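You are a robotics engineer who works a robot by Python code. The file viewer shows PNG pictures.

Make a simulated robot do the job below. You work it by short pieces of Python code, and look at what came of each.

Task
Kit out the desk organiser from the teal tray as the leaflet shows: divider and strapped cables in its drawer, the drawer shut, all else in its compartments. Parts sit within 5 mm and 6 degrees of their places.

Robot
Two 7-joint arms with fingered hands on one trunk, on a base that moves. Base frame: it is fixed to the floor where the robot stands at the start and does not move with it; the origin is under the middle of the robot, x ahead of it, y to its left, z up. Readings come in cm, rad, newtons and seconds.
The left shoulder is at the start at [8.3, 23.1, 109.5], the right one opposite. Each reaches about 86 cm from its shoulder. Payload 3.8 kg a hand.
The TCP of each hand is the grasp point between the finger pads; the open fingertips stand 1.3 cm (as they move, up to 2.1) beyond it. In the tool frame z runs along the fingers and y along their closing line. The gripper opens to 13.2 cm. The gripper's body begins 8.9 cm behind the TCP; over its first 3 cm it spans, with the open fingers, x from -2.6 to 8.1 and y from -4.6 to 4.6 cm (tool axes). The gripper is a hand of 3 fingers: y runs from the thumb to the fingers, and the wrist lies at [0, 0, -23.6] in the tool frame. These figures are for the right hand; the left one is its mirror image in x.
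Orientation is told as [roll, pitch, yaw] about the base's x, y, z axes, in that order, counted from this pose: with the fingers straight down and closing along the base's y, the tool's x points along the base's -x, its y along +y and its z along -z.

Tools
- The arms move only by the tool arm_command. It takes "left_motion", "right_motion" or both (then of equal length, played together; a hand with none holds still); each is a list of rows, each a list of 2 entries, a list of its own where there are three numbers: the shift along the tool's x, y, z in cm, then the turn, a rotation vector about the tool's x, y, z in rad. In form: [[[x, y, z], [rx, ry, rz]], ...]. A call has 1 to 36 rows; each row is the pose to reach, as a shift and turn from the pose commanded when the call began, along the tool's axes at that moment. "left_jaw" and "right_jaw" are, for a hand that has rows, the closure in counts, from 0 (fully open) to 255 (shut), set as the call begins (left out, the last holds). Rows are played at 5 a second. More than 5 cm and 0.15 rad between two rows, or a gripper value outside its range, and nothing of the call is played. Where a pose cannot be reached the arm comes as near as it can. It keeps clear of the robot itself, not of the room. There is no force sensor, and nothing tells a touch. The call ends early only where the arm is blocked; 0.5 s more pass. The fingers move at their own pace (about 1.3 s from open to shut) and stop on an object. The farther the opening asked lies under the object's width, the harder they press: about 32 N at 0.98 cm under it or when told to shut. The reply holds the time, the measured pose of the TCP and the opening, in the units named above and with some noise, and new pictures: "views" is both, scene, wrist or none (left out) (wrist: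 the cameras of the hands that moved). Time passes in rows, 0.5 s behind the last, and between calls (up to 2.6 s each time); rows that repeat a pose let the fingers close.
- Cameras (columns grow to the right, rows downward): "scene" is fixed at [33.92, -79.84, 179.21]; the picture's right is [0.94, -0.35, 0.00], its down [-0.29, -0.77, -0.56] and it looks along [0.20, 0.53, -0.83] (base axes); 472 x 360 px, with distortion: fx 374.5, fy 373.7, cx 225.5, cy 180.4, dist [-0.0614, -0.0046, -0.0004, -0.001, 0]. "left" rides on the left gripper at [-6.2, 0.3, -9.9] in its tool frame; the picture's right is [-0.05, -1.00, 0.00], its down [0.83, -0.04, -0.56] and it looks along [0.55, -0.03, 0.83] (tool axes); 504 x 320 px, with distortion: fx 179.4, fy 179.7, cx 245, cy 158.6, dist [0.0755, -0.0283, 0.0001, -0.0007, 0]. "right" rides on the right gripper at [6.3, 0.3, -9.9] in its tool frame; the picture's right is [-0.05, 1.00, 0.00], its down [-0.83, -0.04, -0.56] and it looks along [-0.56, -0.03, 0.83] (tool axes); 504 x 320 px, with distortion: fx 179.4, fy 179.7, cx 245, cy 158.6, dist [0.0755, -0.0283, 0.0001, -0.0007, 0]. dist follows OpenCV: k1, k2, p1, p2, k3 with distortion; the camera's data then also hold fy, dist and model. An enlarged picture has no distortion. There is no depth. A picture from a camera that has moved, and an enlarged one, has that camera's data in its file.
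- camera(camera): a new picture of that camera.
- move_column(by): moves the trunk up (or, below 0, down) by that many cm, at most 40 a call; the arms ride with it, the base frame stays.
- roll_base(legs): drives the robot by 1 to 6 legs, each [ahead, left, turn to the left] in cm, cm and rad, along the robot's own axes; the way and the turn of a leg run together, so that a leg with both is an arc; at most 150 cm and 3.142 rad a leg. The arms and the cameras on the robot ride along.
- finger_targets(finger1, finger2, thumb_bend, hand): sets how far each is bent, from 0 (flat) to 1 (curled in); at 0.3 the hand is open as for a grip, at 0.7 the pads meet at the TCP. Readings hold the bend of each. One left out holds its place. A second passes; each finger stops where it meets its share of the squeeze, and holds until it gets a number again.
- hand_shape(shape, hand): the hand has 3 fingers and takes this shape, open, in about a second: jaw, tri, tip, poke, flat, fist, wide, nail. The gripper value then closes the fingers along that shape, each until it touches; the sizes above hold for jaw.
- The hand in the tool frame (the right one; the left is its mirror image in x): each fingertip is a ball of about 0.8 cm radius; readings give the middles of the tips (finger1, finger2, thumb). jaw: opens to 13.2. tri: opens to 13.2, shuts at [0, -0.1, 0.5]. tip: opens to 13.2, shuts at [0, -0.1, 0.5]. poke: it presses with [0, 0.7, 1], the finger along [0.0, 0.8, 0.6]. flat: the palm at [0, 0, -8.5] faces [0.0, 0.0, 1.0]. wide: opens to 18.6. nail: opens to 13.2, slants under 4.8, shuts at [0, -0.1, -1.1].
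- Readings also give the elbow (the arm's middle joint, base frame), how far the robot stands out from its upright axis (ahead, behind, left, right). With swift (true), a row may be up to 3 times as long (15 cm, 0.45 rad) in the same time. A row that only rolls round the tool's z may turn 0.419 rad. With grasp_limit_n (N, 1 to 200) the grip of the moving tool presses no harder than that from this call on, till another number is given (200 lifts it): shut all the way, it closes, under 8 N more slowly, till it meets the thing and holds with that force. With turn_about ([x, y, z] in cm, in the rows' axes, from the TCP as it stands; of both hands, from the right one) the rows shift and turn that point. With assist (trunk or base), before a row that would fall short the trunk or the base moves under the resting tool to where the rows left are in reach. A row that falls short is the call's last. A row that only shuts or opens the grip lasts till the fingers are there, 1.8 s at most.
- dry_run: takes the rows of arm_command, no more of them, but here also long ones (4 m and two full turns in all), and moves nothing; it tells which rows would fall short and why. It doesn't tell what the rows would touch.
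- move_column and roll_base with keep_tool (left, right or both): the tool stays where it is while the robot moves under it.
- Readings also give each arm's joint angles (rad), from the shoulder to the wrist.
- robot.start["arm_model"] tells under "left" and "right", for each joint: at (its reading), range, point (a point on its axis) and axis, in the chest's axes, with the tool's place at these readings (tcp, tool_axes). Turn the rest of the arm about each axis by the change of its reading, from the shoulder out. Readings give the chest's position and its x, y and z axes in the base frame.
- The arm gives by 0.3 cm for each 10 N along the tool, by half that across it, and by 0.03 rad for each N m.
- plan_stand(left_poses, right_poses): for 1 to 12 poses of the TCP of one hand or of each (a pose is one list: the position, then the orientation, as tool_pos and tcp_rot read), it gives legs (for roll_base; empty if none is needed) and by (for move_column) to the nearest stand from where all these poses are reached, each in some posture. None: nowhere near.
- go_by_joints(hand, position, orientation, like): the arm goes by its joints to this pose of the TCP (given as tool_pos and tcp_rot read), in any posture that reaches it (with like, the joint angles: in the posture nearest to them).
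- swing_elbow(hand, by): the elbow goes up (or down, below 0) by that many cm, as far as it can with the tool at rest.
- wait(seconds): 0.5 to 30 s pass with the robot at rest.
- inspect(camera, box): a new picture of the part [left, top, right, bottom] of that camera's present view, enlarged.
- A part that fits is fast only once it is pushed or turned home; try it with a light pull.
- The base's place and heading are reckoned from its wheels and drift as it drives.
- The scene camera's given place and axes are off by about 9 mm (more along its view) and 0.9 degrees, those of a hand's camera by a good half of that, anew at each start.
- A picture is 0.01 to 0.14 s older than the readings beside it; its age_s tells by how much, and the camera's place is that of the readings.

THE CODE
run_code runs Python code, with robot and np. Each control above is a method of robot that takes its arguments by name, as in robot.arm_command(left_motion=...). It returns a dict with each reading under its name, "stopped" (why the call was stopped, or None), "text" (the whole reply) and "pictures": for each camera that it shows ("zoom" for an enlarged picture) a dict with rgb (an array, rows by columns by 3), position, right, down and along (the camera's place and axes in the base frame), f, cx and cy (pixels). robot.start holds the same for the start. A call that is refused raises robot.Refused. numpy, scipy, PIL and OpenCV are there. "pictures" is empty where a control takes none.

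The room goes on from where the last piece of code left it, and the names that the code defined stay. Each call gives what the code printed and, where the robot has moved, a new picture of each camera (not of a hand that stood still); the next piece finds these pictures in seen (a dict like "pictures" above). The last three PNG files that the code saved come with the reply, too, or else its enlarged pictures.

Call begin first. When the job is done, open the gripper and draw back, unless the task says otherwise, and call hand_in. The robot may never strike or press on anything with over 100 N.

Request:
begin()

```text
The code runs in /workdir/runs/start0.
clock: 0.0
left_tool_pos: [30.48, -1.82, 122.45]
left_tcp_rot: [-0.001, 0.0, -0.001]
left_gripper_width: 13.18
left_shape: jaw
left_bend: [0.3, 0.3, 0.3]
left_fingertips: [[-1.18, 7.43, 0.5], [1.16, 7.42, 0.51], [-0.03, -7.54, 0.4]]
left_joint angles: [2.719, 0.696, -1.028, 1.499, -0.815, 2.011, 0.145]
left_elbow: [32.05, 24.29, 131.45]
right_tool_pos: [30.46, -31.67, 109.6]
right_tcp_rot: [-0.002, 0.0, 0.0]
right_gripper_width: 13.19
right_shape: jaw
right_bend: [0.3, 0.3, 0.3]
right_fingertips: [[1.15, 7.36, 0.47], [-1.24, 7.4, 0.52], [-0.04, -7.51, 0.42]]
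right_joint angles: [0.915, 2.11, 0.25, 2.103, -0.763, 1.841, 2.431]
right_elbow: [10.27, -51.36, 123.01]
trunk travel left (down, up): [-37.5, 10.7]
robot x, y, heading: [0.07, -0.03, -0.001]
stands out: [39.2, 28.0, 31.2, 59.4]
chest position: [4.15, -0.02, 107.51]
chest axes: [[0.8929, 0.0, -0.4503], [0.0, 1.0, 0.0], [0.4503, 0.0, 0.8929]]
at 0 s; pictures: scene, right, left
```

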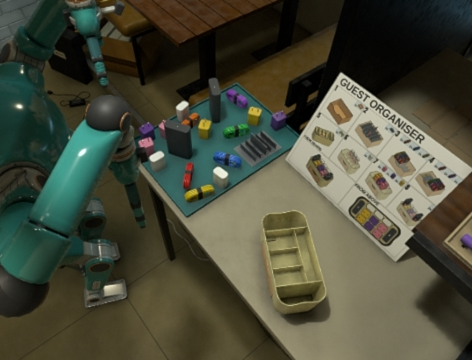

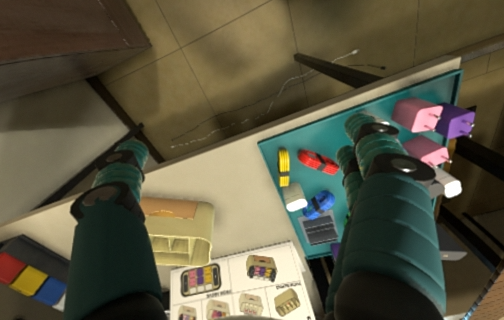

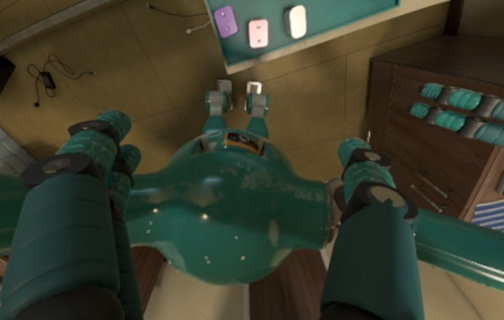

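```python
import numpy as np, cv2, json
from PIL import Image
print(robot.start.keys())
print(robot.start['arm_model'])
def save(p,name,scale=1):
    im=Image.fromarray(p['rgb'] if isinstance(p,dict) else p)
    if scale!=1: im=im.resize((int(im.width*scale),int(im.height*scale)),Image.LANCZOS)
    im.save(name)
r=robot.inspect(camera='scene',box=[280,65,472,265]); print(r['text']); z=r['pictures']['zoom']; print({k:v for k,v in z.items() if k!='rgb'}, z['rgb'].shape); save(z,'a.png')
r=robot.inspect(camera='scene',box=[130,70,305,225]); z=r['pictures']['zoom']; save(z,'b.png')
r=robot.inspect(camera='scene',box=[235,200,355,320]); z=r['pictures']['zoom']; save(z,'c.png')
```

```text
dict_keys(['stopped', 'text', 'clock', 'left_tool_pos', 'left_tcp_rot', 'left_gripper_width', 'left_shape', 'left_bend', 'left_fingertips', 'left_joint angles', 'left_elbow', 'right_tool_pos', 'right_tcp_rot', 'right_gripper_width', 'right_shape', 'right_bend', 'right_fingertips', 'right_joint angles', 'right_elbow', 'trunk travel left (down, up)', 'robot x, y, heading', 'stands out', 'chest position', 'chest axes', 'pictures', 'arm_model'])
{'left': {'at': [2.71975, 0.69621, -1.02817, 1.49889, -0.81507, 2.00992, 0.14434], 'range': [[-1.15192, 2.96706], [-0.40143, 2.56563], [-2.56563, 2.56563], [0.03491, 2.51327], [-2.86234, 2.86234], [-2.00713, 2.00713], [-3.00197, 3.00197]], 'point': [[2.0, 17.39, 0.0], [2.84, 23.14, 3.73], [6.49, 24.3, 12.61], [14.02, 24.33, 34.09], [12.28, 16.35, 39.8], [6.05, -1.77, 46.32], [8.52, -1.78, 41.41]], 'axis': [[0.0, -0.9553, -0.2955], [-0.9123, -0.121, 0.3912], [-0.3777, -0.12, -0.9181], [0.8629, -0.4052, -0.3021], [0.3077, 0.8954, -0.3219], [0.8836, -0.1434, 0.4458], [-0.4504, 0.0009, 0.8928]], 'slides': [False, False, False, False, False, False, False], 'tcp':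 [16.69, -1.79, 25.22], 'tool_axes': [[-0.8928, -0.0005, -0.4504], [0.0, 1.0, -0.001], [0.4504, -0.0009, -0.8928]]}, 'right': {'at': [0.91508, 2.11063, 0.25028, 2.10365, -0.76236, 1.84097, 2.43212], 'range': [[-1.15192, 2.96706], [-0.40143, 2.56563], [-2.56563, 2.56563], [0.03491, 2.51327], [-2.86234, 2.86234], [-2.00713, 2.00713], [-3.00197, 3.00197]], 'point': [[2.0, -17.39, 0.0], [3.62, -24.06, 0.76], [1.8, -32.62, 4.87], [-1.27, -51.63, 17.01], [3.05, -46.43, 24.35], [11.95, -31.64, 34.9], [14.43, -31.64, 29.99]], 'axis': [[0.0, -0.9553, 0.2955], [-0.6098, -0.2342, -0.7572], [-0.1882, -0.8852, 0.4254], [-0.897, 0.3313, 0.2927], [0.4402, 0.7309, 0.5215], [-0.6771, 0.6517, -0.3419], [0.4509, 0.0001, -0.8926]], 'slides': [False, False, False, False, False, False, False], 'tcp': [22.61, -31.64, 13.8], 'tool_axes': [[-0.8926, 0.0002, -0.4509], [0.0001, 1.0, 0.0002], [0.4509, 0.0001, -0.8926]]}}
1.72 times; it has an f, cx and cy of its own
{'position': array([ 33.92, -79.84, 179.21]), 'right': array([ 0.9377, -0.3473,  0.    ]), 'down': array([-0.2866, -0.7738, -0.5649]), 'along': array([ 0.1962,  0.5297, -0.8252]), 'f': 642.9, 'cx': 23.7, 'cy': 206.2, 'age_s': 0.093} (357, 472, 3)
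at 0 s; pictures: a.png, b.png, c.png
```

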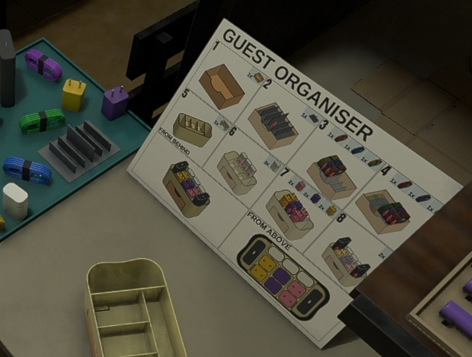

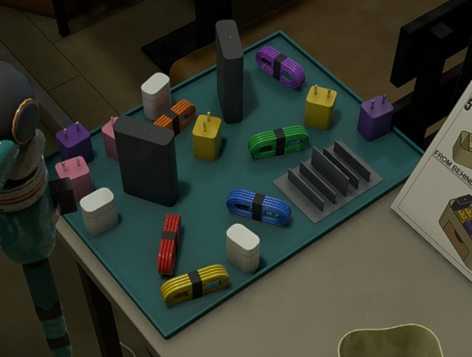

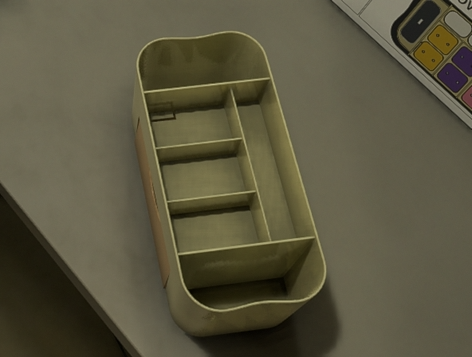

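```python
def zoom(cam,box,name=None,scale=1):
    r=robot.inspect(camera=cam,box=list(box)); z=r['pictures']['zoom']
    if name: save(z,name,scale)
    return z
zoom('scene',[310,85,390,145],'a.png',2)
zoom('scene',[375,125,455,200],'b.png',2)
zoom('scene',[335,180,425,250],'c.png',2)
```

```text
at 0 s; pictures: a.png, b.png, c.png
```

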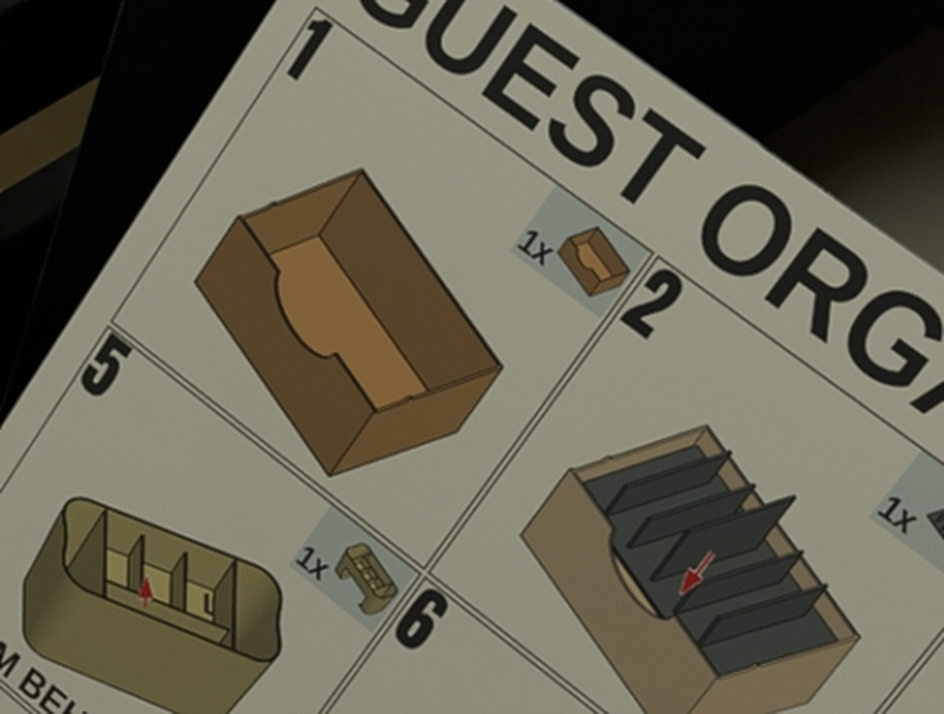

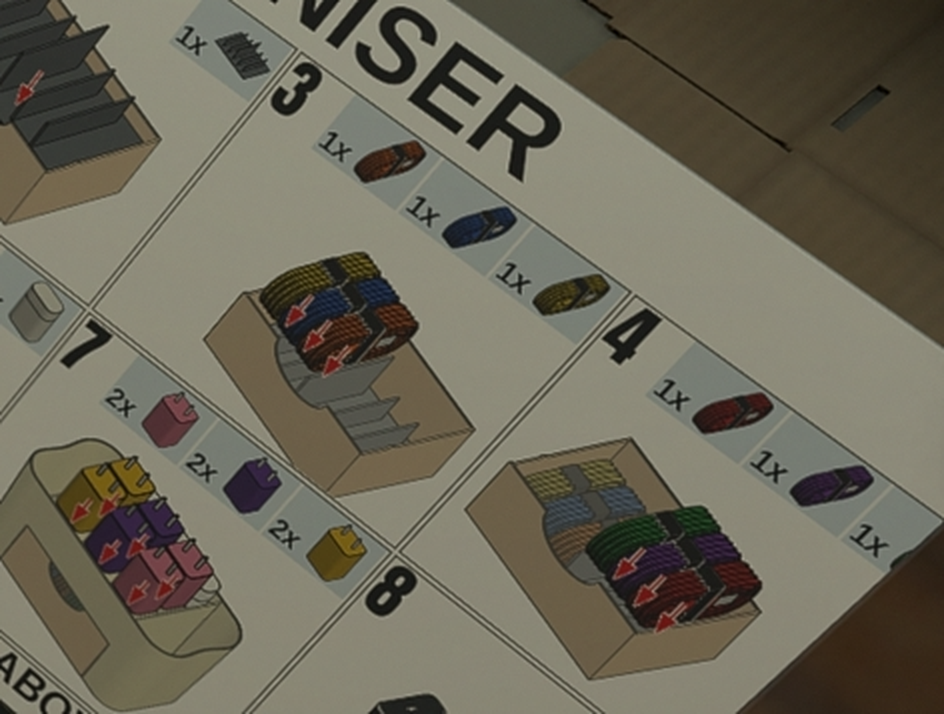

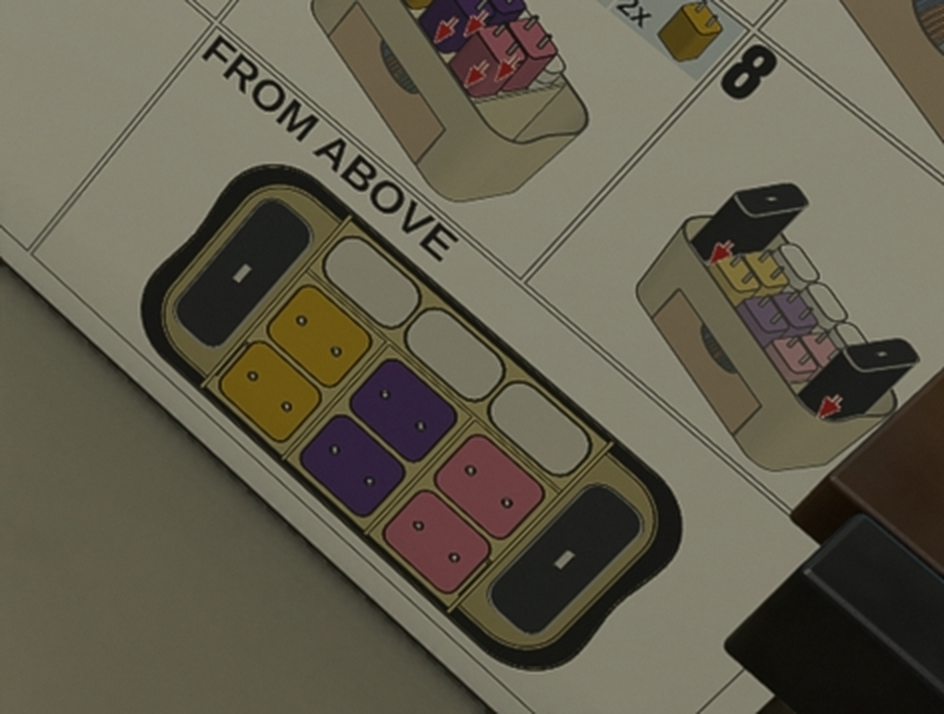

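```python
zoom('scene',[295,115,375,195],'a.png',2)
zoom('scene',[335,135,415,205],'b.png',2)
zoom('scene',[400,140,472,215],'c.png',2)
```

```text
at 0 s; pictures: a.png, b.png, c.png
```

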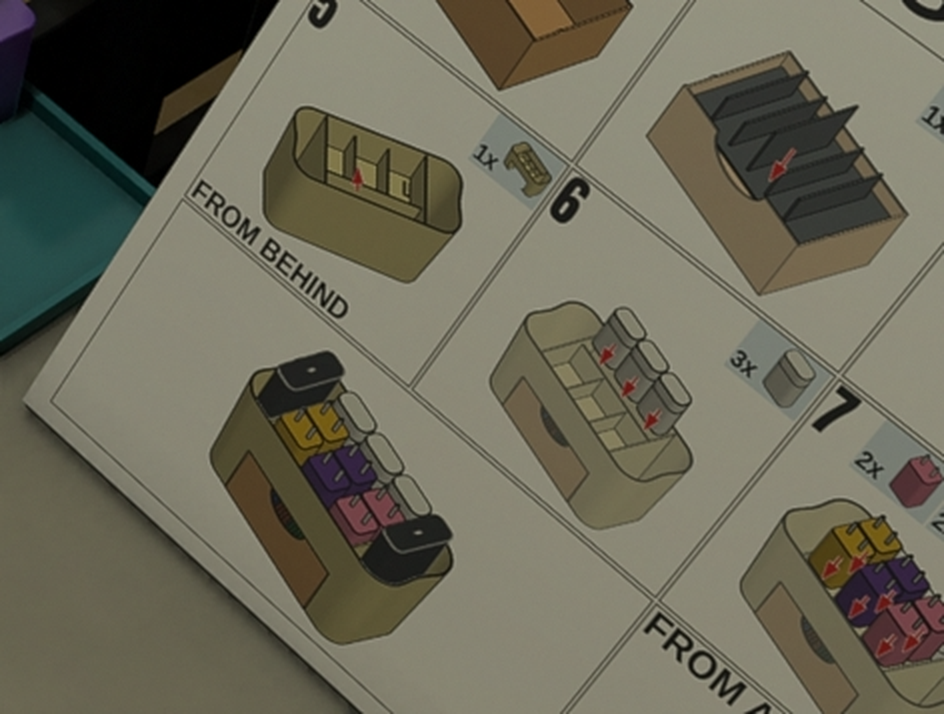

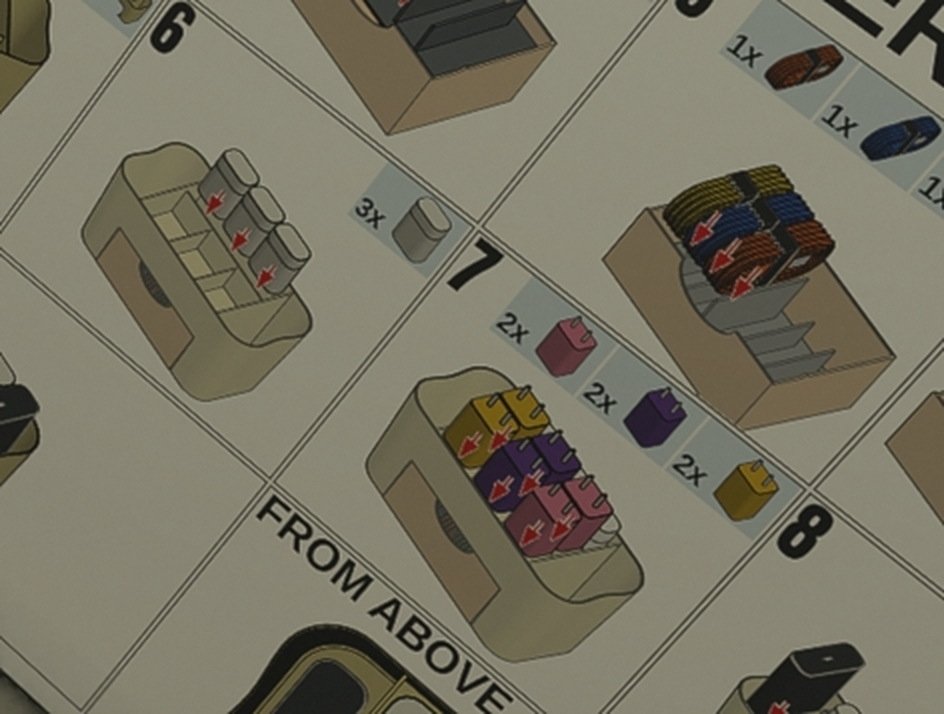

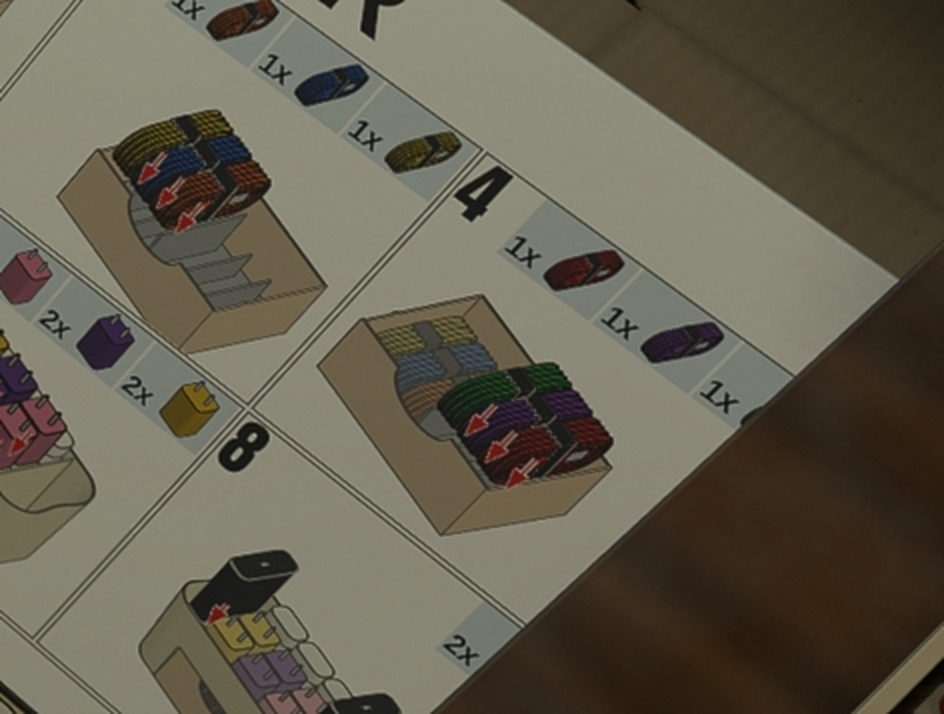

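```python
from scipy.spatial.transform import Rotation as Rot
from scipy.optimize import least_squares
np.set_printoptions(precision=2,suppress=True,linewidth=160)
for k,p in robot.start['pictures'].items(): print(k,{a:b for a,b in p.items() if a!='rgb'})
def ray(p,u,v):
    if p.get('dist') is not None:
        K=np.array([[p['f'],0,p['cx']],[0,p.get('fy',p['f']),p['cy']],[0,0,1.]])
        x,y=cv2.undistortPointsIter(np.array([[[u,v]]],float),K,np.array(p['dist'],float),None,None,(3,50,1e-9))[0,0]
    else:
        x,y=(u-p['cx'])/p['f'],(v-p['cy'])/p['f']
    d=x*np.array(p['right'])+y*np.array(p['down'])+np.array(p['along'])
    return np.array(p['position'],float),d/np.linalg.norm(d)
def onz(p,u,v,z):
    o,d=ray(p,u,v); return o+d*(z-o[2])/d[2]
def tri(obs):
    A=np.zeros((3,3));b=np.zeros(3);rs=[]
    for p,u,v in obs:
        o,d=ray(p,u,v);M=np.eye(3)-np.outer(d,d);A+=M;b+=M@o;rs.append((o,d))
    X=np.linalg.solve(A,b)
    return X,[round(float(np.linalg.norm(np.cross(X-o,d))),2) for o,d in rs]
def proj(p,X):
    X=np.atleast_2d(np.array(X,float))-np.array(p['position'])
    x=X@np.array(p['right']);y=X@np.array(p['down']);z=X@np.array(p['along'])
    x=x/z;y=y/z
    if p.get('dist') is not None:
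        k1,k2,p1,p2,k3=p['dist'];r2=x*x+y*y;s=1+k1*r2+k2*r2**2+k3*r2**3
        x,y=x*s+2*p1*x*y+p2*(r2+2*x*x),y*s+p1*(r2+2*y*y)+2*p2*x*y
    return np.stack([x*p['f']+p['cx'],y*p.get('fy',p['f'])+p['cy']],1)
S=robot.start['pictures']
print(tri([(S['scene'],187,216),(S['right'],259,141)]))
print(tri([(S['scene'],201,192),(S['right'],284,166)]))
print(tri([(S['scene'],228,159),(S['right'],318,204)]))
save(S['right'],'a.png',2);save(S['scene'],'b.png',2);save(S['left'],'c.png',2)
```

```text
scene {'position': array([ 33.92, -79.84, 179.21]), 'right': array([ 0.94, -0.35,  0.  ]), 'down': array([-0.29, -0.77, -0.56]), 'along': array([ 0.2 ,  0.53, -0.83]), 'f': 374.5, 'cx': 225.5, 'cy': 180.4, 'fy': 373.7, 'dist': array([-0.06, -0.  , -0.  , -0.  ,  0.  ]), 'model': 'radial', 'age_s': 0.093}
right {'position': array([ 24.2 , -31.26, 119.46]), 'right': array([0.05, 1.  , 0.  ]), 'down': array([ 0.83, -0.04,  0.56]), 'along': array([ 0.55, -0.03, -0.83]), 'f': 179.4, 'cx': 245.0, 'cy': 158.6, 'fy': 179.7, 'dist': array([ 0.08, -0.03,  0.  , -0.  ,  0.  ]), 'model': 'radial', 'age_s': 0.12}
left {'position': array([ 36.69,  -1.36, 132.26]), 'right': array([ 0.05, -1.  ,  0.  ]), 'down': array([-0.83, -0.04,  0.56]), 'along': array([-0.55, -0.03, -0.83]), 'f': 179.4, 'cx': 245.0, 'cy': 158.6, 'fy': 179.7, 'dist': array([ 0.08, -0.03,  0.  , -0.  ,  0.  ]), 'model': 'radial', 'age_s': 0.107}
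(array([ 41.22, -29.2 ,  88.27]), [0.26, 0.26])
(array([ 47.11, -23.85,  89.11]), [0.49, 0.49])
(array([ 58.74, -15.1 ,  89.  ]), [0.25, 0.25])
at 0 s; pictures: a.png, b.png, c.png
```

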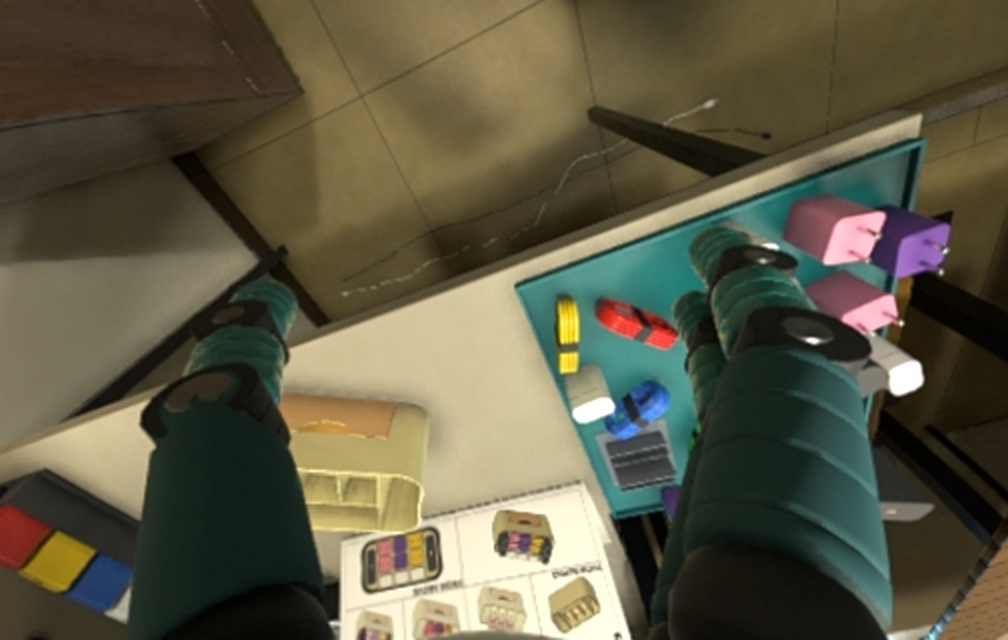

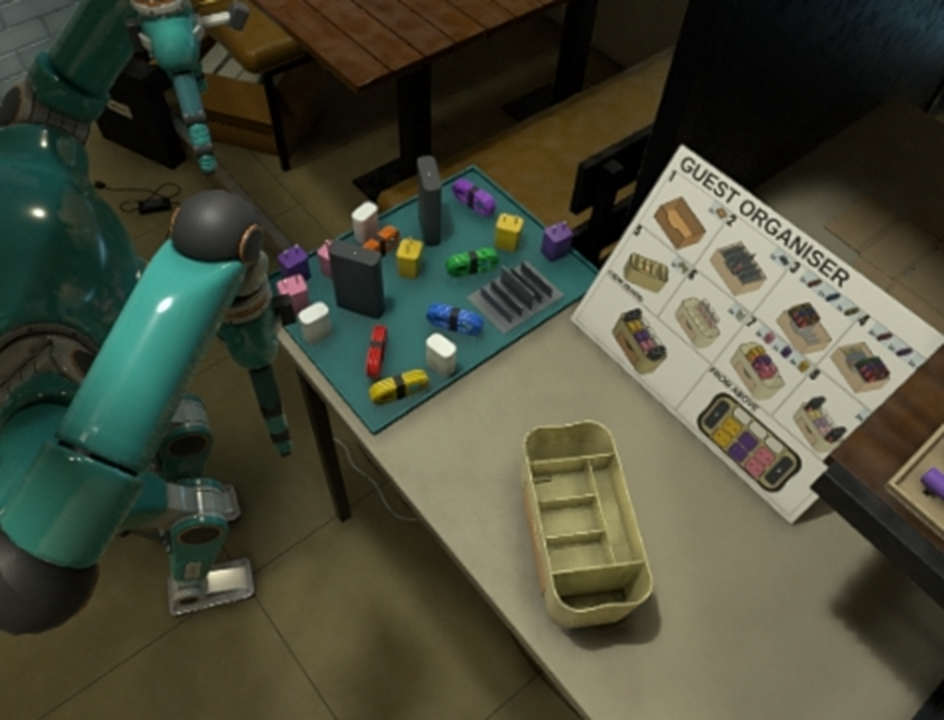

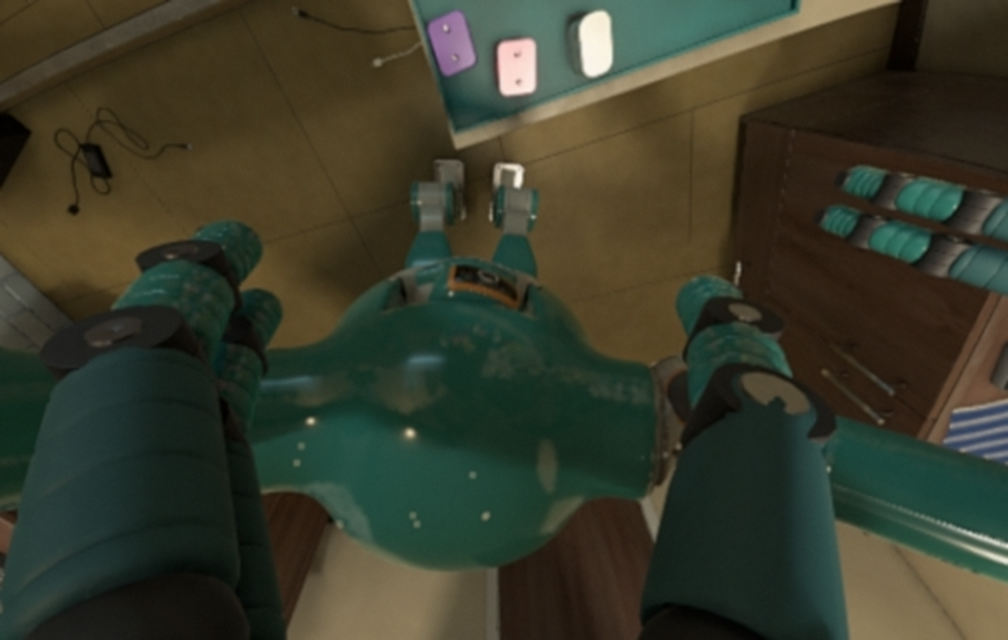

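```python
print(tri([(S['scene'],187.5,216),(S['right'],258,142),(S['left'],399,5)]))
print(tri([(S['right'],460,57.5),(S['left'],228,73)]))
print(tri([(S['right'],461,71),(S['left'],227.5,66)]))
print('leaflet',tri([(S['scene'],285.5,160),(S['right'],291,241)]))
def ortho(p,z,x0,x1,y0,y1,s=10):
    # image: up=+x, left=+y
    xs=np.arange(x1,x0,-1/s);ys=np.arange(y1,y0,-1/s)
    X,Y=np.meshgrid(xs,ys,indexing='ij')
    uv=proj(p,np.stack([X.ravel(),Y.ravel(),np.full(X.size,z)],1)).reshape(X.shape+(2,)).astype(np.float32)
    im=cv2.remap(p['rgb'],uv[...,0],uv[...,1],cv2.INTER_CUBIC)
    return im
def grid(im,x0,x1,y0,y1,s,step=10):
    im=im.copy()
    for x in np.arange(np.ceil(x0/step)*step,x1,step):
        r=int((x1-x)*s);cv2.line(im,(0,r),(im.shape[1],r),(255,255,255),1);cv2.putText(im,f'{x:g}',(2,r-2),0,0.45,(255,255,0),1)
    for y in np.arange(np.ceil(y0/step)*step,y1,step):
        c=int((y1-y)*s);cv2.line(im,(c,0),(c,im.shape[0]),(255,255,255),1);cv2.putText(im,f'{y:g}',(c+2,12),0,0.45,(255,255,0),1)
    return im
im=ortho(S['scene'],87,10,110,-85,25,9);save(grid(im,10,110,-85,25,9),'a.png')
for uv in [(139,163),(290,360),(220,262)]: print(onz(S['scene'],*uv,87))
for uv in [(460,57),(0,229),(160,165)]: print(onz(S['right'],*uv,87))
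```

```text
(array([ 41.78, -29.28,  88.11]), [0.38, 0.5, 0.61])
(array([29.29,  2.19, 86.18]), [0.22, 0.22])
(array([30.95,  2.17, 87.46]), [0.12, 0.12])
leaflet (array([ 75.82, -20.12,  87.49]), [0.09, 0.09])
[33.04 -5.24 87.  ]
[ 52.39 -72.3   87.  ]
[ 45.55 -44.34  87.  ]
[28.9   1.43 87.  ]
[  65.75 -101.38   87.  ]
[ 46.56 -51.05  87.  ]
at 0 s; pictures: a.png
```

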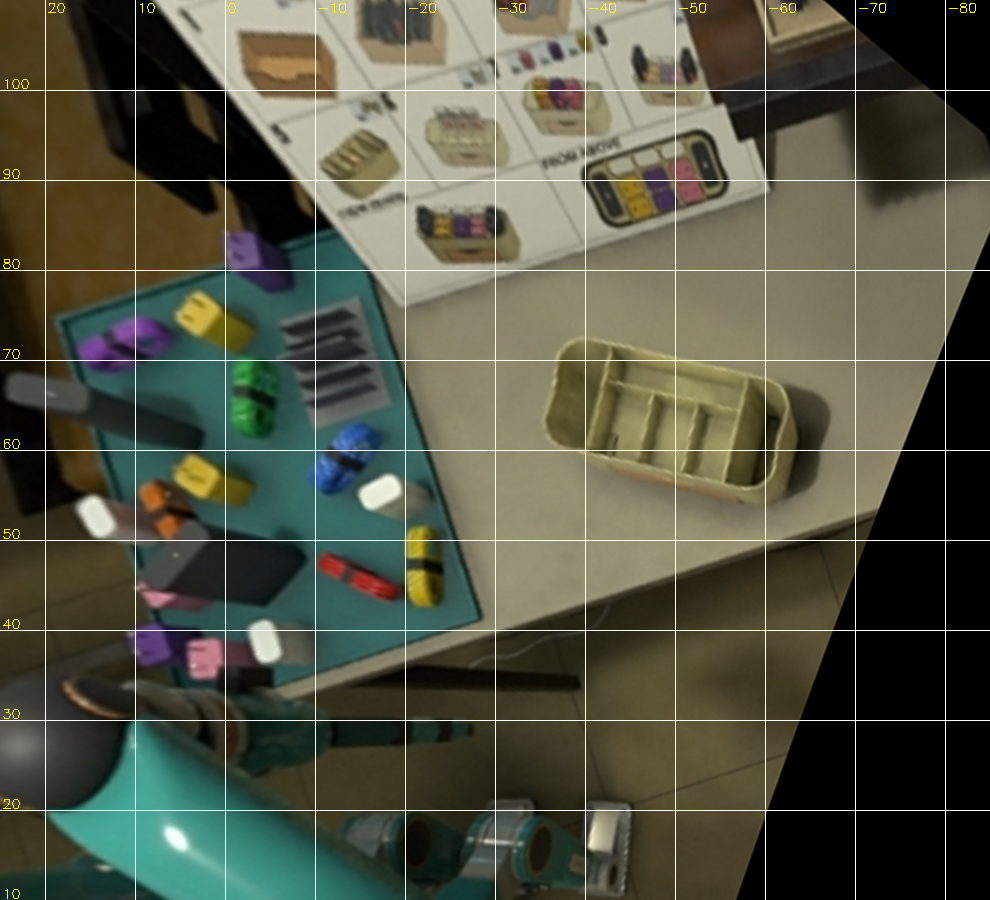

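```python
import time
R0=np.diag([-1.,1,-1])
def RPY(r,p,y): return Rot.from_euler('xyz',[r,p,y]).as_matrix()@R0
def toRPY(R): return Rot.from_matrix(R@R0.T).as_euler('xyz')
def Rz(a): return Rot.from_euler('z',a).as_matrix()
D=np.pi/180
pts=[(69,-12.5,92),(47,-23,91),(71,9,91),(79,-6,92),(37,2,92),(36,-3,92),(61,4,99),(59,-53,100),(56,-63,105),(48,-50,92),(79,-6,104),(71,9,104)]
for yaw in [0,-1.5,1.5,3.1]:
    r=robot.plan_stand(right_poses=[list(p)+[0,0,yaw] for p in pts]); print(yaw,r['text'])
```

```text
0 legs: None
by: None
-1.5 legs: None
by: None
1.5 legs: None
by: None
3.1 legs: None
by: None
at 0 s; pictures: scene
```

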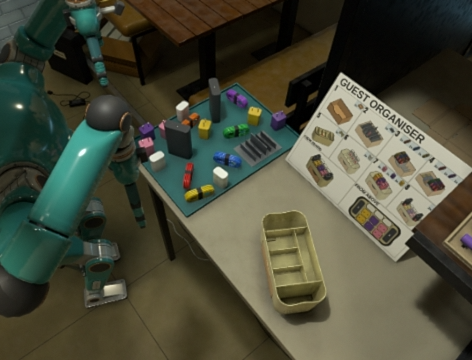

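```python
AM=robot.start['arm_model']
def fk(hand,q,chest=None):
    m=AM[hand];R=np.eye(3);t=np.zeros(3);pts=[]
    for i in range(7):
        a=np.array(m['axis'][i]);a=a/np.linalg.norm(a);p=np.array(m['point'][i])
        pts.append(R@p+t)
        Ri=Rot.from_rotvec(a*(q[i]-m['at'][i])).as_matrix()
        t=t+R@(p-Ri@p);R=R@Ri
    P=R@np.array(m['tcp'])+t;Rt=R@np.array(m['tool_axes']).T;pts=np.array(pts)
    if chest is not None:
        c,C=chest;P=C@P+c;Rt=C@Rt;pts=pts@C.T+c
    return P,Rt,pts
def chest_of(r): return np.array(r['chest position'],float),np.array(r['chest axes'],float).T
s=robot.start
for h in ['left','right']:
    P,Rt,pts=fk(h,s[h+'_joint angles'],chest_of(s));print(P,toRPY(Rt),s[h+'_tool_pos']);print(pts)
for pts in ([(59,-53,100)],[(79,-6,92)],[(69,-12.5,92),(48,-50,92)],[(69,-12.5,92),(71,9,91),(48,-50,92)],[(47,-23,92),(46,-15,91),(58,-14,91),(48,-50,92),(59,-53,100)]):
  for yaw in [0,3.1]:
    r=robot.plan_stand(right_poses=[list(p)+[0,0,yaw] for p in pts]); print(pts,yaw,r['text'].replace('\n',' '))
```

```text
[ 30.42  -1.79 122.49] [0. 0. 0.] [30.48, -1.82, 122.45]
[[  5.94  17.37 106.61]
 [  8.37  23.12 109.56]
 [ 15.63  24.28 115.84]
 [ 32.04  24.31 131.62]
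 [ 33.06  16.32 137.5 ]
 [ 30.43  -1.8  146.12]
 [ 30.42  -1.8  140.63]]
[ 30.58 -31.67 109.65] [ 0. -0.  0.] [30.46, -31.67, 109.6]
[[  5.94 -17.41 106.61]
 [  7.72 -24.08 106.56]
 [  7.95 -32.64 111.04]
 [ 10.69 -51.66 123.25]
 [ 17.85 -46.47 127.87]
 [ 30.56 -31.69 133.29]
 [ 30.56 -31.68 127.79]]
[(59, -53, 100)] 0 legs: [[7.5, -22.5, 0.0]] by: 0.0
[(59, -53, 100)] 3.1 legs: [[7.5, -22.5, 0.0]] by: 0.0
[(79, -6, 92)] 0 legs: [[22.5, 30.0, 0.0], [0.0, 0.0, 0.262]] by: 0.0
[(79, -6, 92)] 3.1 legs: [[22.5, 30.0, 0.0], [0.0, 0.0, 0.262]] by: 0.0
[(69, -12.5, 92), (48, -50, 92)] 0 legs: [[0.0, 0.0, 0.524]] by: 0.0
[(69, -12.5, 92), (48, -50, 92)] 3.1 legs: [[0.0, 0.0, 0.524]] by: 0.0
[(69, -12.5, 92), (71, 9, 91), (48, -50, 92)] 0 legs: [[0.0, 0.0, 1.047]] by: 0.0
[(69, -12.5, 92), (71, 9, 91), (48, -50, 92)] 3.1 legs: [[0.0, 0.0, 1.047]] by: 0.0
[(47, -23, 92), (46, -15, 91), (58, -14, 91), (48, -50, 92), (59, -53, 100)] 0 legs: [[0.0, -15.0, 0.0], [0.0, 0.0, 0.262]] by: 0.0
[(47, -23, 92), (46, -15, 91), (58, -14, 91), (48, -50, 92), (59, -53, 100)] 3.1 legs: [[0.0, -15.0, 0.0], [0.0, 0.0, 0.262]] by: 0.0
at 0 s; pictures: scene
```

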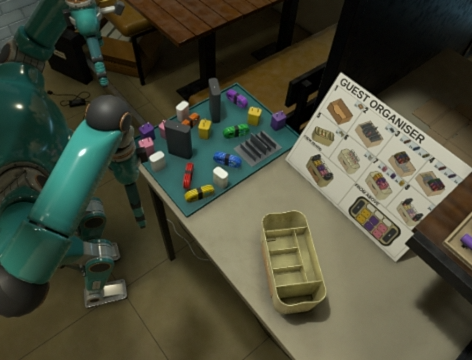

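```python
ST=dict(robot.start)
def upd(r):
    for k,v in r.items():
        if k not in('pictures','text'): ST[k]=v
    return r
def pose(h): return np.array(ST[h+'_tool_pos'],float),RPY(*ST[h+'_tcp_rot'])
def mkrows(h,wps,step=3.0,astep=0.12,hold=0,start=None):
    p0,Rc=start if start is not None else pose(h)
    rows=[];pp,Rp=p0,Rc
    for w in wps:
        p,R=w[0],w[1]; st=w[2] if len(w)>2 else step
        p=pp if p is None else np.array(p,float);R=Rp if R is None else R
        rv=Rot.from_matrix(Rp.T@R).as_rotvec()
        n=int(max(1,np.ceil(np.linalg.norm(p-pp)/st-1e-6),np.ceil(np.linalg.norm(rv)/astep-1e-6)))
        for i in range(1,n+1):
            f=i/n;pi=pp+(p-pp)*f;Ri=Rp@Rot.from_rotvec(rv*f).as_matrix()
            rows.append([[float(x) for x in Rc.T@(pi-p0)],[float(x) for x in Rot.from_matrix(Rc.T@Ri).as_rotvec()]])
        pp,Rp=p,R
    rows+= [rows[-1]]*hold
    return rows
def status(h):
    p,R=pose(h)
    print(h,'p',p,'rpy',toRPY(R)/D,'w',ST[h+'_gripper_width'],'q',np.array(ST[h+'_joint angles']),'elb',np.array(ST[h+'_elbow']),'t',ST['clock'])
def path(h,wps,jaw=None,step=3.0,astep=0.12,hold=0,quiet=False,**kw):
    rows=mkrows(h,wps,step,astep,hold)
    assert len(rows)<=36,len(rows)
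    a={h+'_motion':rows}
    if jaw is not None:a[h+'_jaw']=int(jaw)
    r=upd(robot.arm_command(**a,**kw))
    if r['stopped']: print('STOPPED:',r['stopped']); print(r['text'][:500])
    if not quiet: status(h)
    return r
def move(h,p=None,R=None,**kw): return path(h,[(p,R)],**kw)
def dry(h,wps,step=4.0,astep=0.14):
    rows=mkrows(h,wps,step,astep)
    if len(rows)>36: rows=mkrows(h,wps,100,3)
    r=robot.dry_run(**{h+'_motion':rows});print(r['text']);return r
def cam(c):
    r=robot.camera(camera=c);return r['pictures'][c]
dry('right',[((38,-48,106),RPY(0,-0.2,-13*D))])
```

```text
every row is in reach
right fingertips at the last pose, as now bent (base frame): [[38.7, -40.5, 105.2], [41.0, -41.0, 105.7], [36.4, -55.3, 105.5]]
at 0 s; pictures: scene
```

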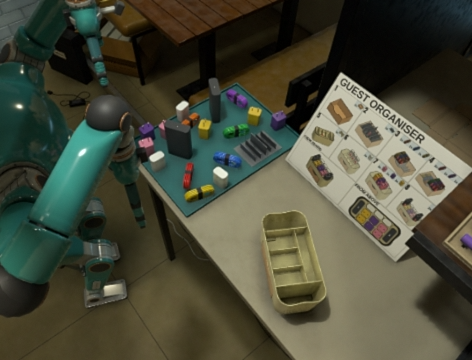

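```python
r=move('right',(41,-48,102),RPY(0,-0.2,-13*D))
A1=cam('right')
save(A1,'a.png',2)
```

```text
right p [ 41.4  -47.96 101.86] rpy [  0.11 -11.29 -12.89] w 13.19 q [ 1.29  2.2  -0.68  1.89 -1.13  1.43  2.05] elb [  7.17 -52.19 122.77] t 2.2
at 2 s; pictures: scene, right, a.png
```

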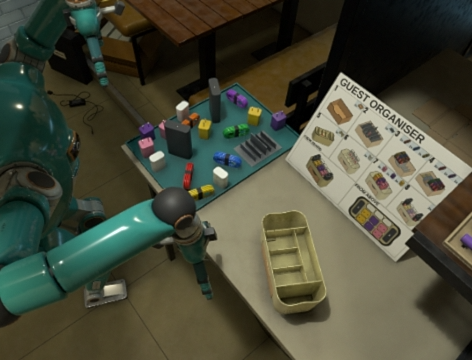

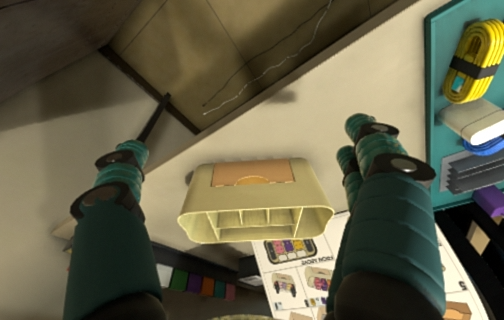

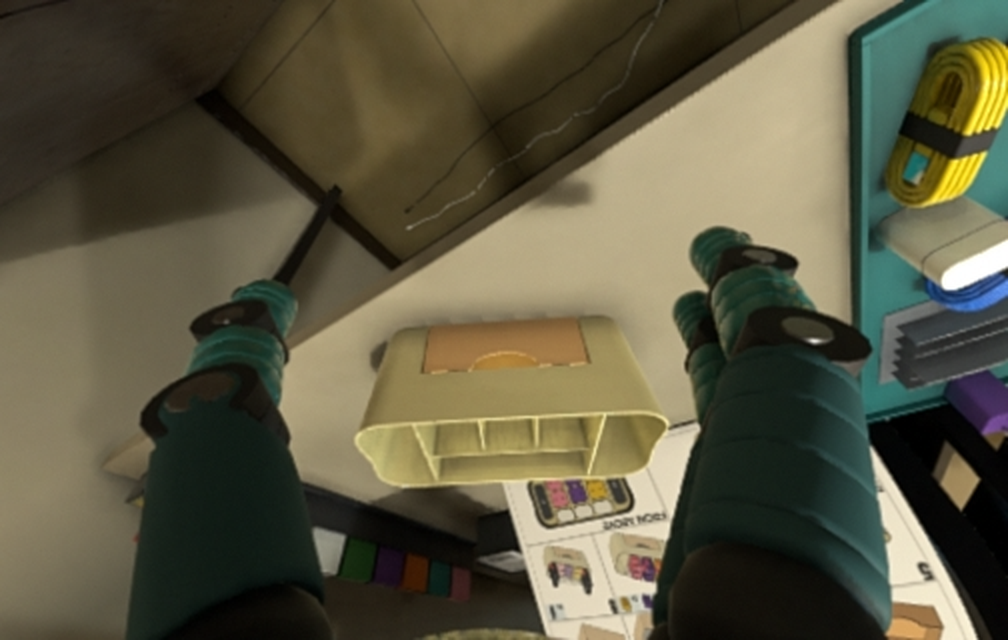

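```python
r=upd(robot.wait(seconds=0.5));status('right');print(ST['chest position'],ST['robot x, y, heading'])
Z1=zoom('right',[170,140,340,250],'a.png',2)
Z1b=zoom('right',[208,150,298,200],'b.png',2)
print({k:v for k,v in Z1.items() if k!='rgb'},Z1['rgb'].shape);print({k:v for k,v in Z1b.items() if k!='rgb'})
```

```text
right p [ 41.43 -48.01 101.85] rpy [  0.11 -11.4  -12.89] w 13.19 q [ 1.29  2.2  -0.68  1.89 -1.13  1.43  2.05] elb [  7.17 -52.19 122.77] t 2.7
[4.14, -0.02, 107.52] [0.07, -0.03, -0.001]
{'position': array([ 33.54, -46.1 , 110.44]), 'right': array([0.27, 0.96, 0.01]), 'down': array([ 0.68, -0.2 ,  0.71]), 'along': array([ 0.68, -0.18, -0.71]), 'f': 528.7, 'cx': 223.3, 'cy': 54.6, 'age_s': 0.112} (319, 504, 3)
{'position': array([ 33.54, -46.1 , 110.44]), 'right': array([0.27, 0.96, 0.01]), 'down': array([ 0.68, -0.2 ,  0.71]), 'along': array([ 0.68, -0.18, -0.71]), 'f': 1009.5, 'cx': 207.2, 'cy': 67.8, 'age_s': 0.112}
at 3 s; pictures: scene, a.png, b.png
```

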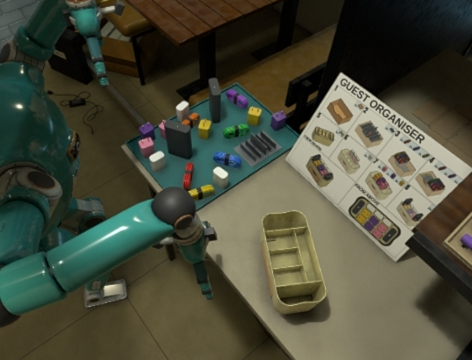

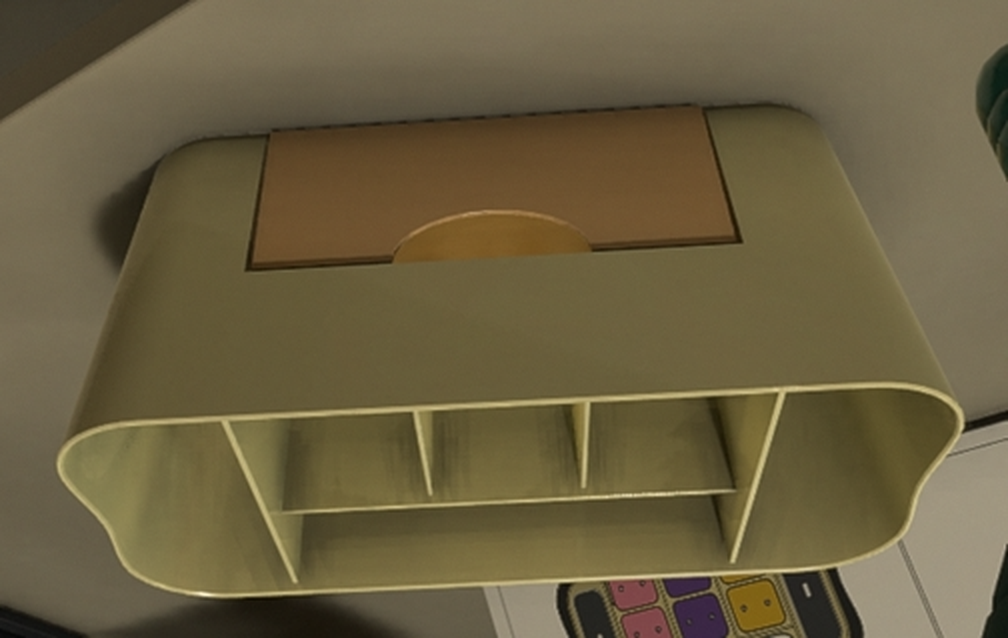

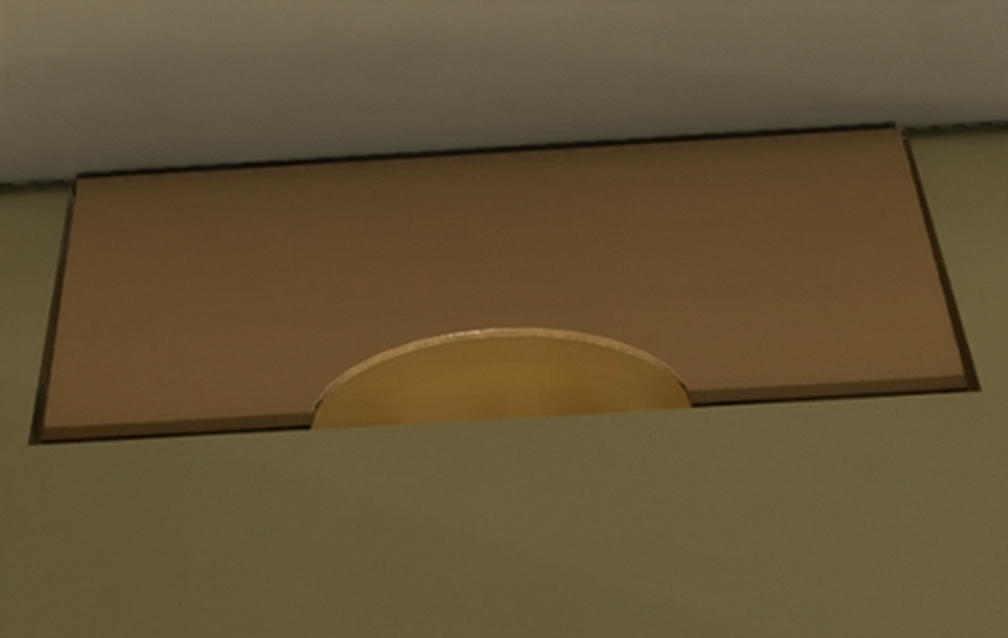

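```python
def jaw(h,v,n=1,**kw):
    r=upd(robot.arm_command(**{h+'_motion':[[[0,0,0],[0,0,0]]]*n,h+'_jaw':int(v)},**kw))
    if r['stopped']: print('STOPPED',r['stopped'])
    return r
def toolview(h,p,x=0.,s=20,yr=(-9,9),zr=(-8,3)):
    P,R=pose(h)
    ys=np.arange(yr[0],yr[1],1/s);zs=np.arange(zr[0],zr[1],1/s)
    Zz,Y=np.meshgrid(zs,ys,indexing='ij')
    X=np.stack([np.full(Y.size,x),Y.ravel(),Zz.ravel()],1)@R.T+P
    uv=proj(p,X).reshape(Y.shape+(2,)).astype(np.float32)
    im=cv2.remap(p['rgb'],uv[...,0],uv[...,1],cv2.INTER_CUBIC)
    for t in ST[h+'_fingertips']:
        cv2.circle(im,(int((t[1]-yr[0])*s),int((t[2]-zr[0])*s)),int(.8*s),(255,0,0),1)
    return im
move('right',(38,-44,108),RPY(0,-0.2,-13*D))
ims=[]
for sh,vs in [('jaw',[150,255]),('tri',[200]),('tip',[200]),('nail',[200,255]),('poke',[None]),('flat',[None])]:
    r=upd(robot.hand_shape(shape=sh,hand='right'))
    for v in vs:
        if v is not None: jaw('right',v)
        print(sh,v,ST['right_gripper_width'],ST['right_bend'],ST['right_fingertips'])
        p=cam('right');im=p['rgb'].copy();cv2.putText(im,f'{sh} {v}',(5,20),0,0.7,(255,255,0),2);ims.append(im)
save(np.vstack([np.hstack(ims[i:i+2]) for i in range(0,8,2)]),'a.png')
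```

```text
right p [ 37.64 -44.16 107.96] rpy [ -0.06 -11.52 -13.29] w 13.19 q [ 1.35  2.27 -0.53  1.96 -1.02  1.59  2.16] elb [  4.85 -51.13 123.82] t 3.9
jaw 150 5.37 [0.54, 0.54, 0.53] [[1.22, 3.56, 0.49], [-1.18, 3.48, 0.5], [-0.05, -3.75, 0.41]]
jaw 255 0.01 [0.72, 0.72, 0.7] [[1.17, 0.37, 0.46], [-1.21, 0.33, 0.39], [-0.05, -0.08, 0.24]]
tri 200 2.93 [0.62, 0.62, 0.61] [[1.17, 2.13, 0.52], [-1.17, 2.09, 0.54], [0.02, -2.35, 0.4]]
tip 200 2.86 [0.62, 0.62, 0.61] [[1.18, 2.06, 0.68], [-1.24, 2.19, 0.53], [0.0, -2.24, 0.39]]
nail 200 2.94 [0.66, 0.66, 0.5] [[1.21, 2.21, -1.04], [-1.22, 2.19, -1.1], [-0.06, -2.38, -1.24]]
nail 255 0.0 [0.77, 0.77, 0.89] [[1.19, 0.34, -1.21], [-1.27, 0.38, -1.27], [-0.08, -0.71, -1.29]]
poke None 0.0 [0.73, 0.73, 1.0] [[1.13, 1.4, -1.76], [-1.13, 1.47, -1.83], [-0.06, 2.74, -1.38]]
flat None 12.62 [0.64, 0.64, 0.19] [[1.31, 1.03, 1.4], [-1.23, 1.11, 1.42], [0.01, 1.97, 0.21]]
at 24 s; pictures: scene, right, a.png
```

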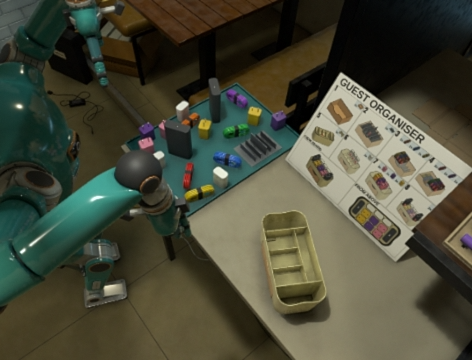

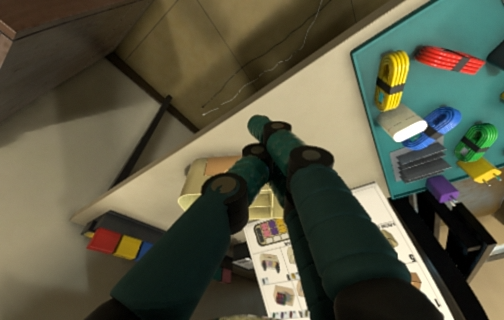

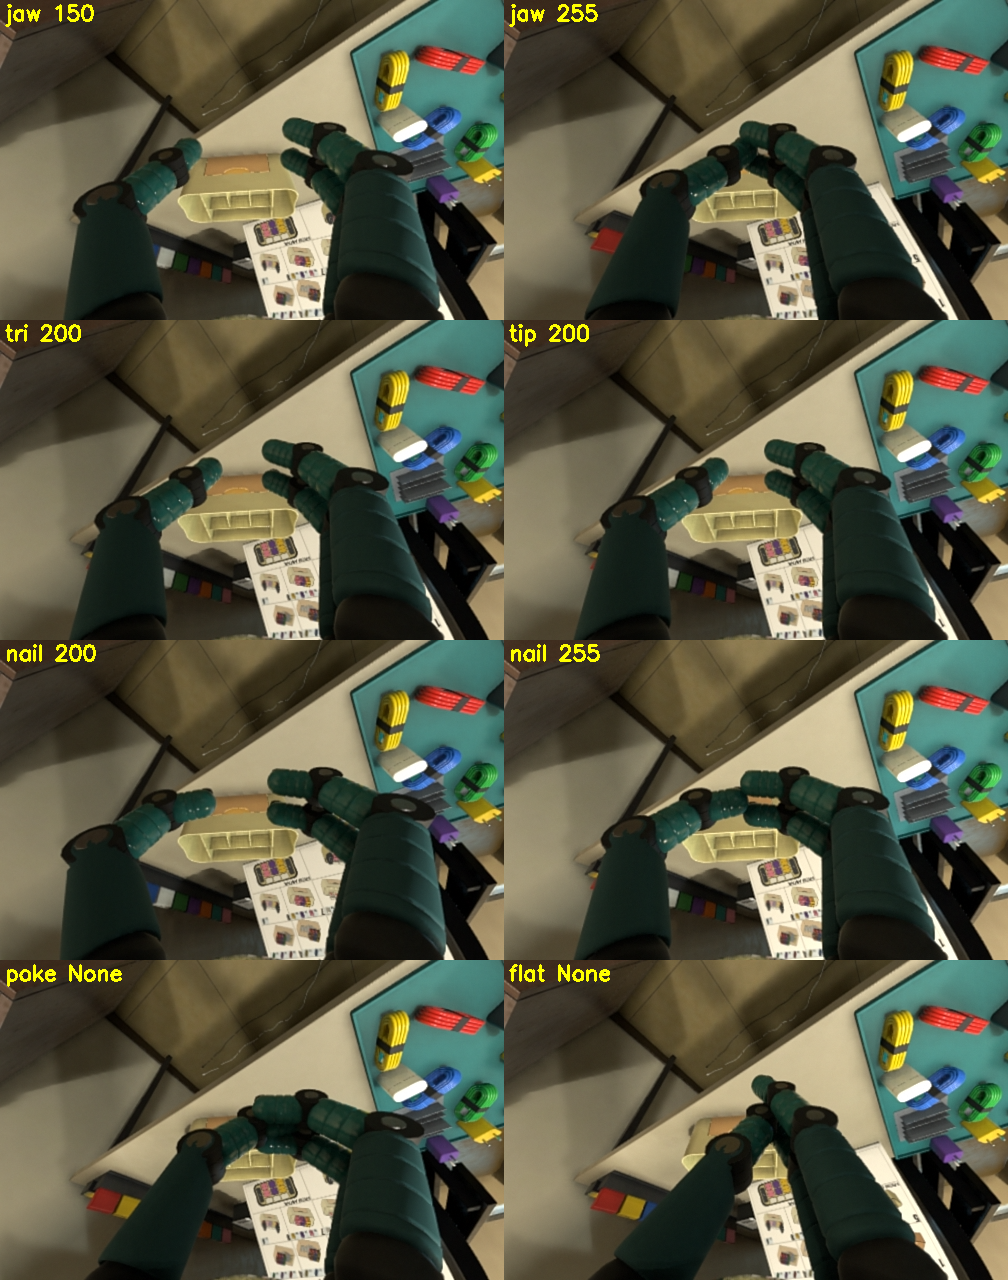

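```python
upd(robot.hand_shape(shape='jaw',hand='right'));jaw('right',0)
print(ST['right_bend'],ST['right_fingertips'])
ims=[]
def prof(label):
    p=cam('right');a=toolview('right',p,0,s=25,yr=(-9,1),zr=(-7,3));b=toolview('right',p,1.2,s=25,yr=(-1,9),zr=(-7,3))
    im=np.hstack([a,b]);cv2.putText(im,label,(5,20),0,0.7,(255,255,0),2)
    for k in range(0,im.shape[0],25): im[k,::5]=255
    ims.append(im);print(label,ST['right_gripper_width'],ST['right_bend'],ST['right_fingertips'])
prof('jaw0')
jaw('right',120);prof('jaw120')
jaw('right',210);prof('jaw210')
jaw('right',0)
upd(robot.hand_shape(shape='poke',hand='right'));upd(robot.wait(seconds=1));prof('poke')
upd(robot.hand_shape(shape='jaw',hand='right'));upd(robot.wait(seconds=1))
upd(robot.hand_shape(shape='flat',hand='right'));upd(robot.wait(seconds=1));prof('flat')
upd(robot.hand_shape(shape='jaw',hand='right'));upd(robot.wait(seconds=1))
upd(robot.finger_targets(finger1=0.0,finger2=0.0,thumb_bend=0.9,hand='right'));upd(robot.wait(seconds=1));prof('0,0,.9')
upd(robot.finger_targets(finger1=0.85,finger2=0.1,thumb_bend=0.1,hand='right'));upd(robot.wait(seconds=1));prof('.85,.1,.1')
upd(robot.finger_targets(finger1=1.0,finger2=0.1,thumb_bend=0.1,hand='right'));upd(robot.wait(seconds=1));prof('1,.1,.1')
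save(np.vstack([np.hstack(ims[i:i+2]) for i in range(0,8,2)]),'a.png')
```

```text
[0.3, 0.3, 0.3] [[1.22, 7.28, 0.61], [-1.22, 7.29, 0.57], [0.0, -7.49, 0.46]]
jaw0 13.2 [0.3, 0.3, 0.3] [[1.22, 7.28, 0.61], [-1.22, 7.29, 0.57], [0.0, -7.49, 0.46]]
jaw120 6.98 [0.49, 0.49, 0.49] [[1.19, 4.25, 0.46], [-1.15, 4.29, 0.47], [0.04, -4.37, 0.41]]
jaw210 2.2 [0.63, 0.63, 0.63] [[1.14, 1.84, 0.45], [-1.16, 1.98, 0.46], [-0.02, -1.99, 0.43]]
poke 0.0 [0.73, 0.73, 1.0] [[1.21, 1.59, -1.95], [-1.15, 1.56, -1.94], [0.03, 2.74, -1.76]]
flat 0.03 [0.55, 0.55, 0.16] [[1.22, 2.41, 1.62], [-1.17, 2.52, 1.71], [0.01, 2.17, 0.24]]
0,0,.9 6.98 [0.0, 0.01, 0.91] [[1.13, 10.48, -1.37], [-1.27, 10.28, -1.31], [-0.03, 2.01, -1.86]]
.85,.1,.1 6.63 [0.79, 0.1, 0.31] [[1.22, -0.83, -0.49], [-1.21, 9.52, -0.66], [0.05, -8.84, -0.33]]
1,.1,.1 6.6 [1.0, 0.1, 0.27] [[1.2, -2.24, -4.35], [-1.21, 9.52, -0.66], [-0.05, -9.22, -0.53]]
at 45 s; pictures: scene, right, a.png
```

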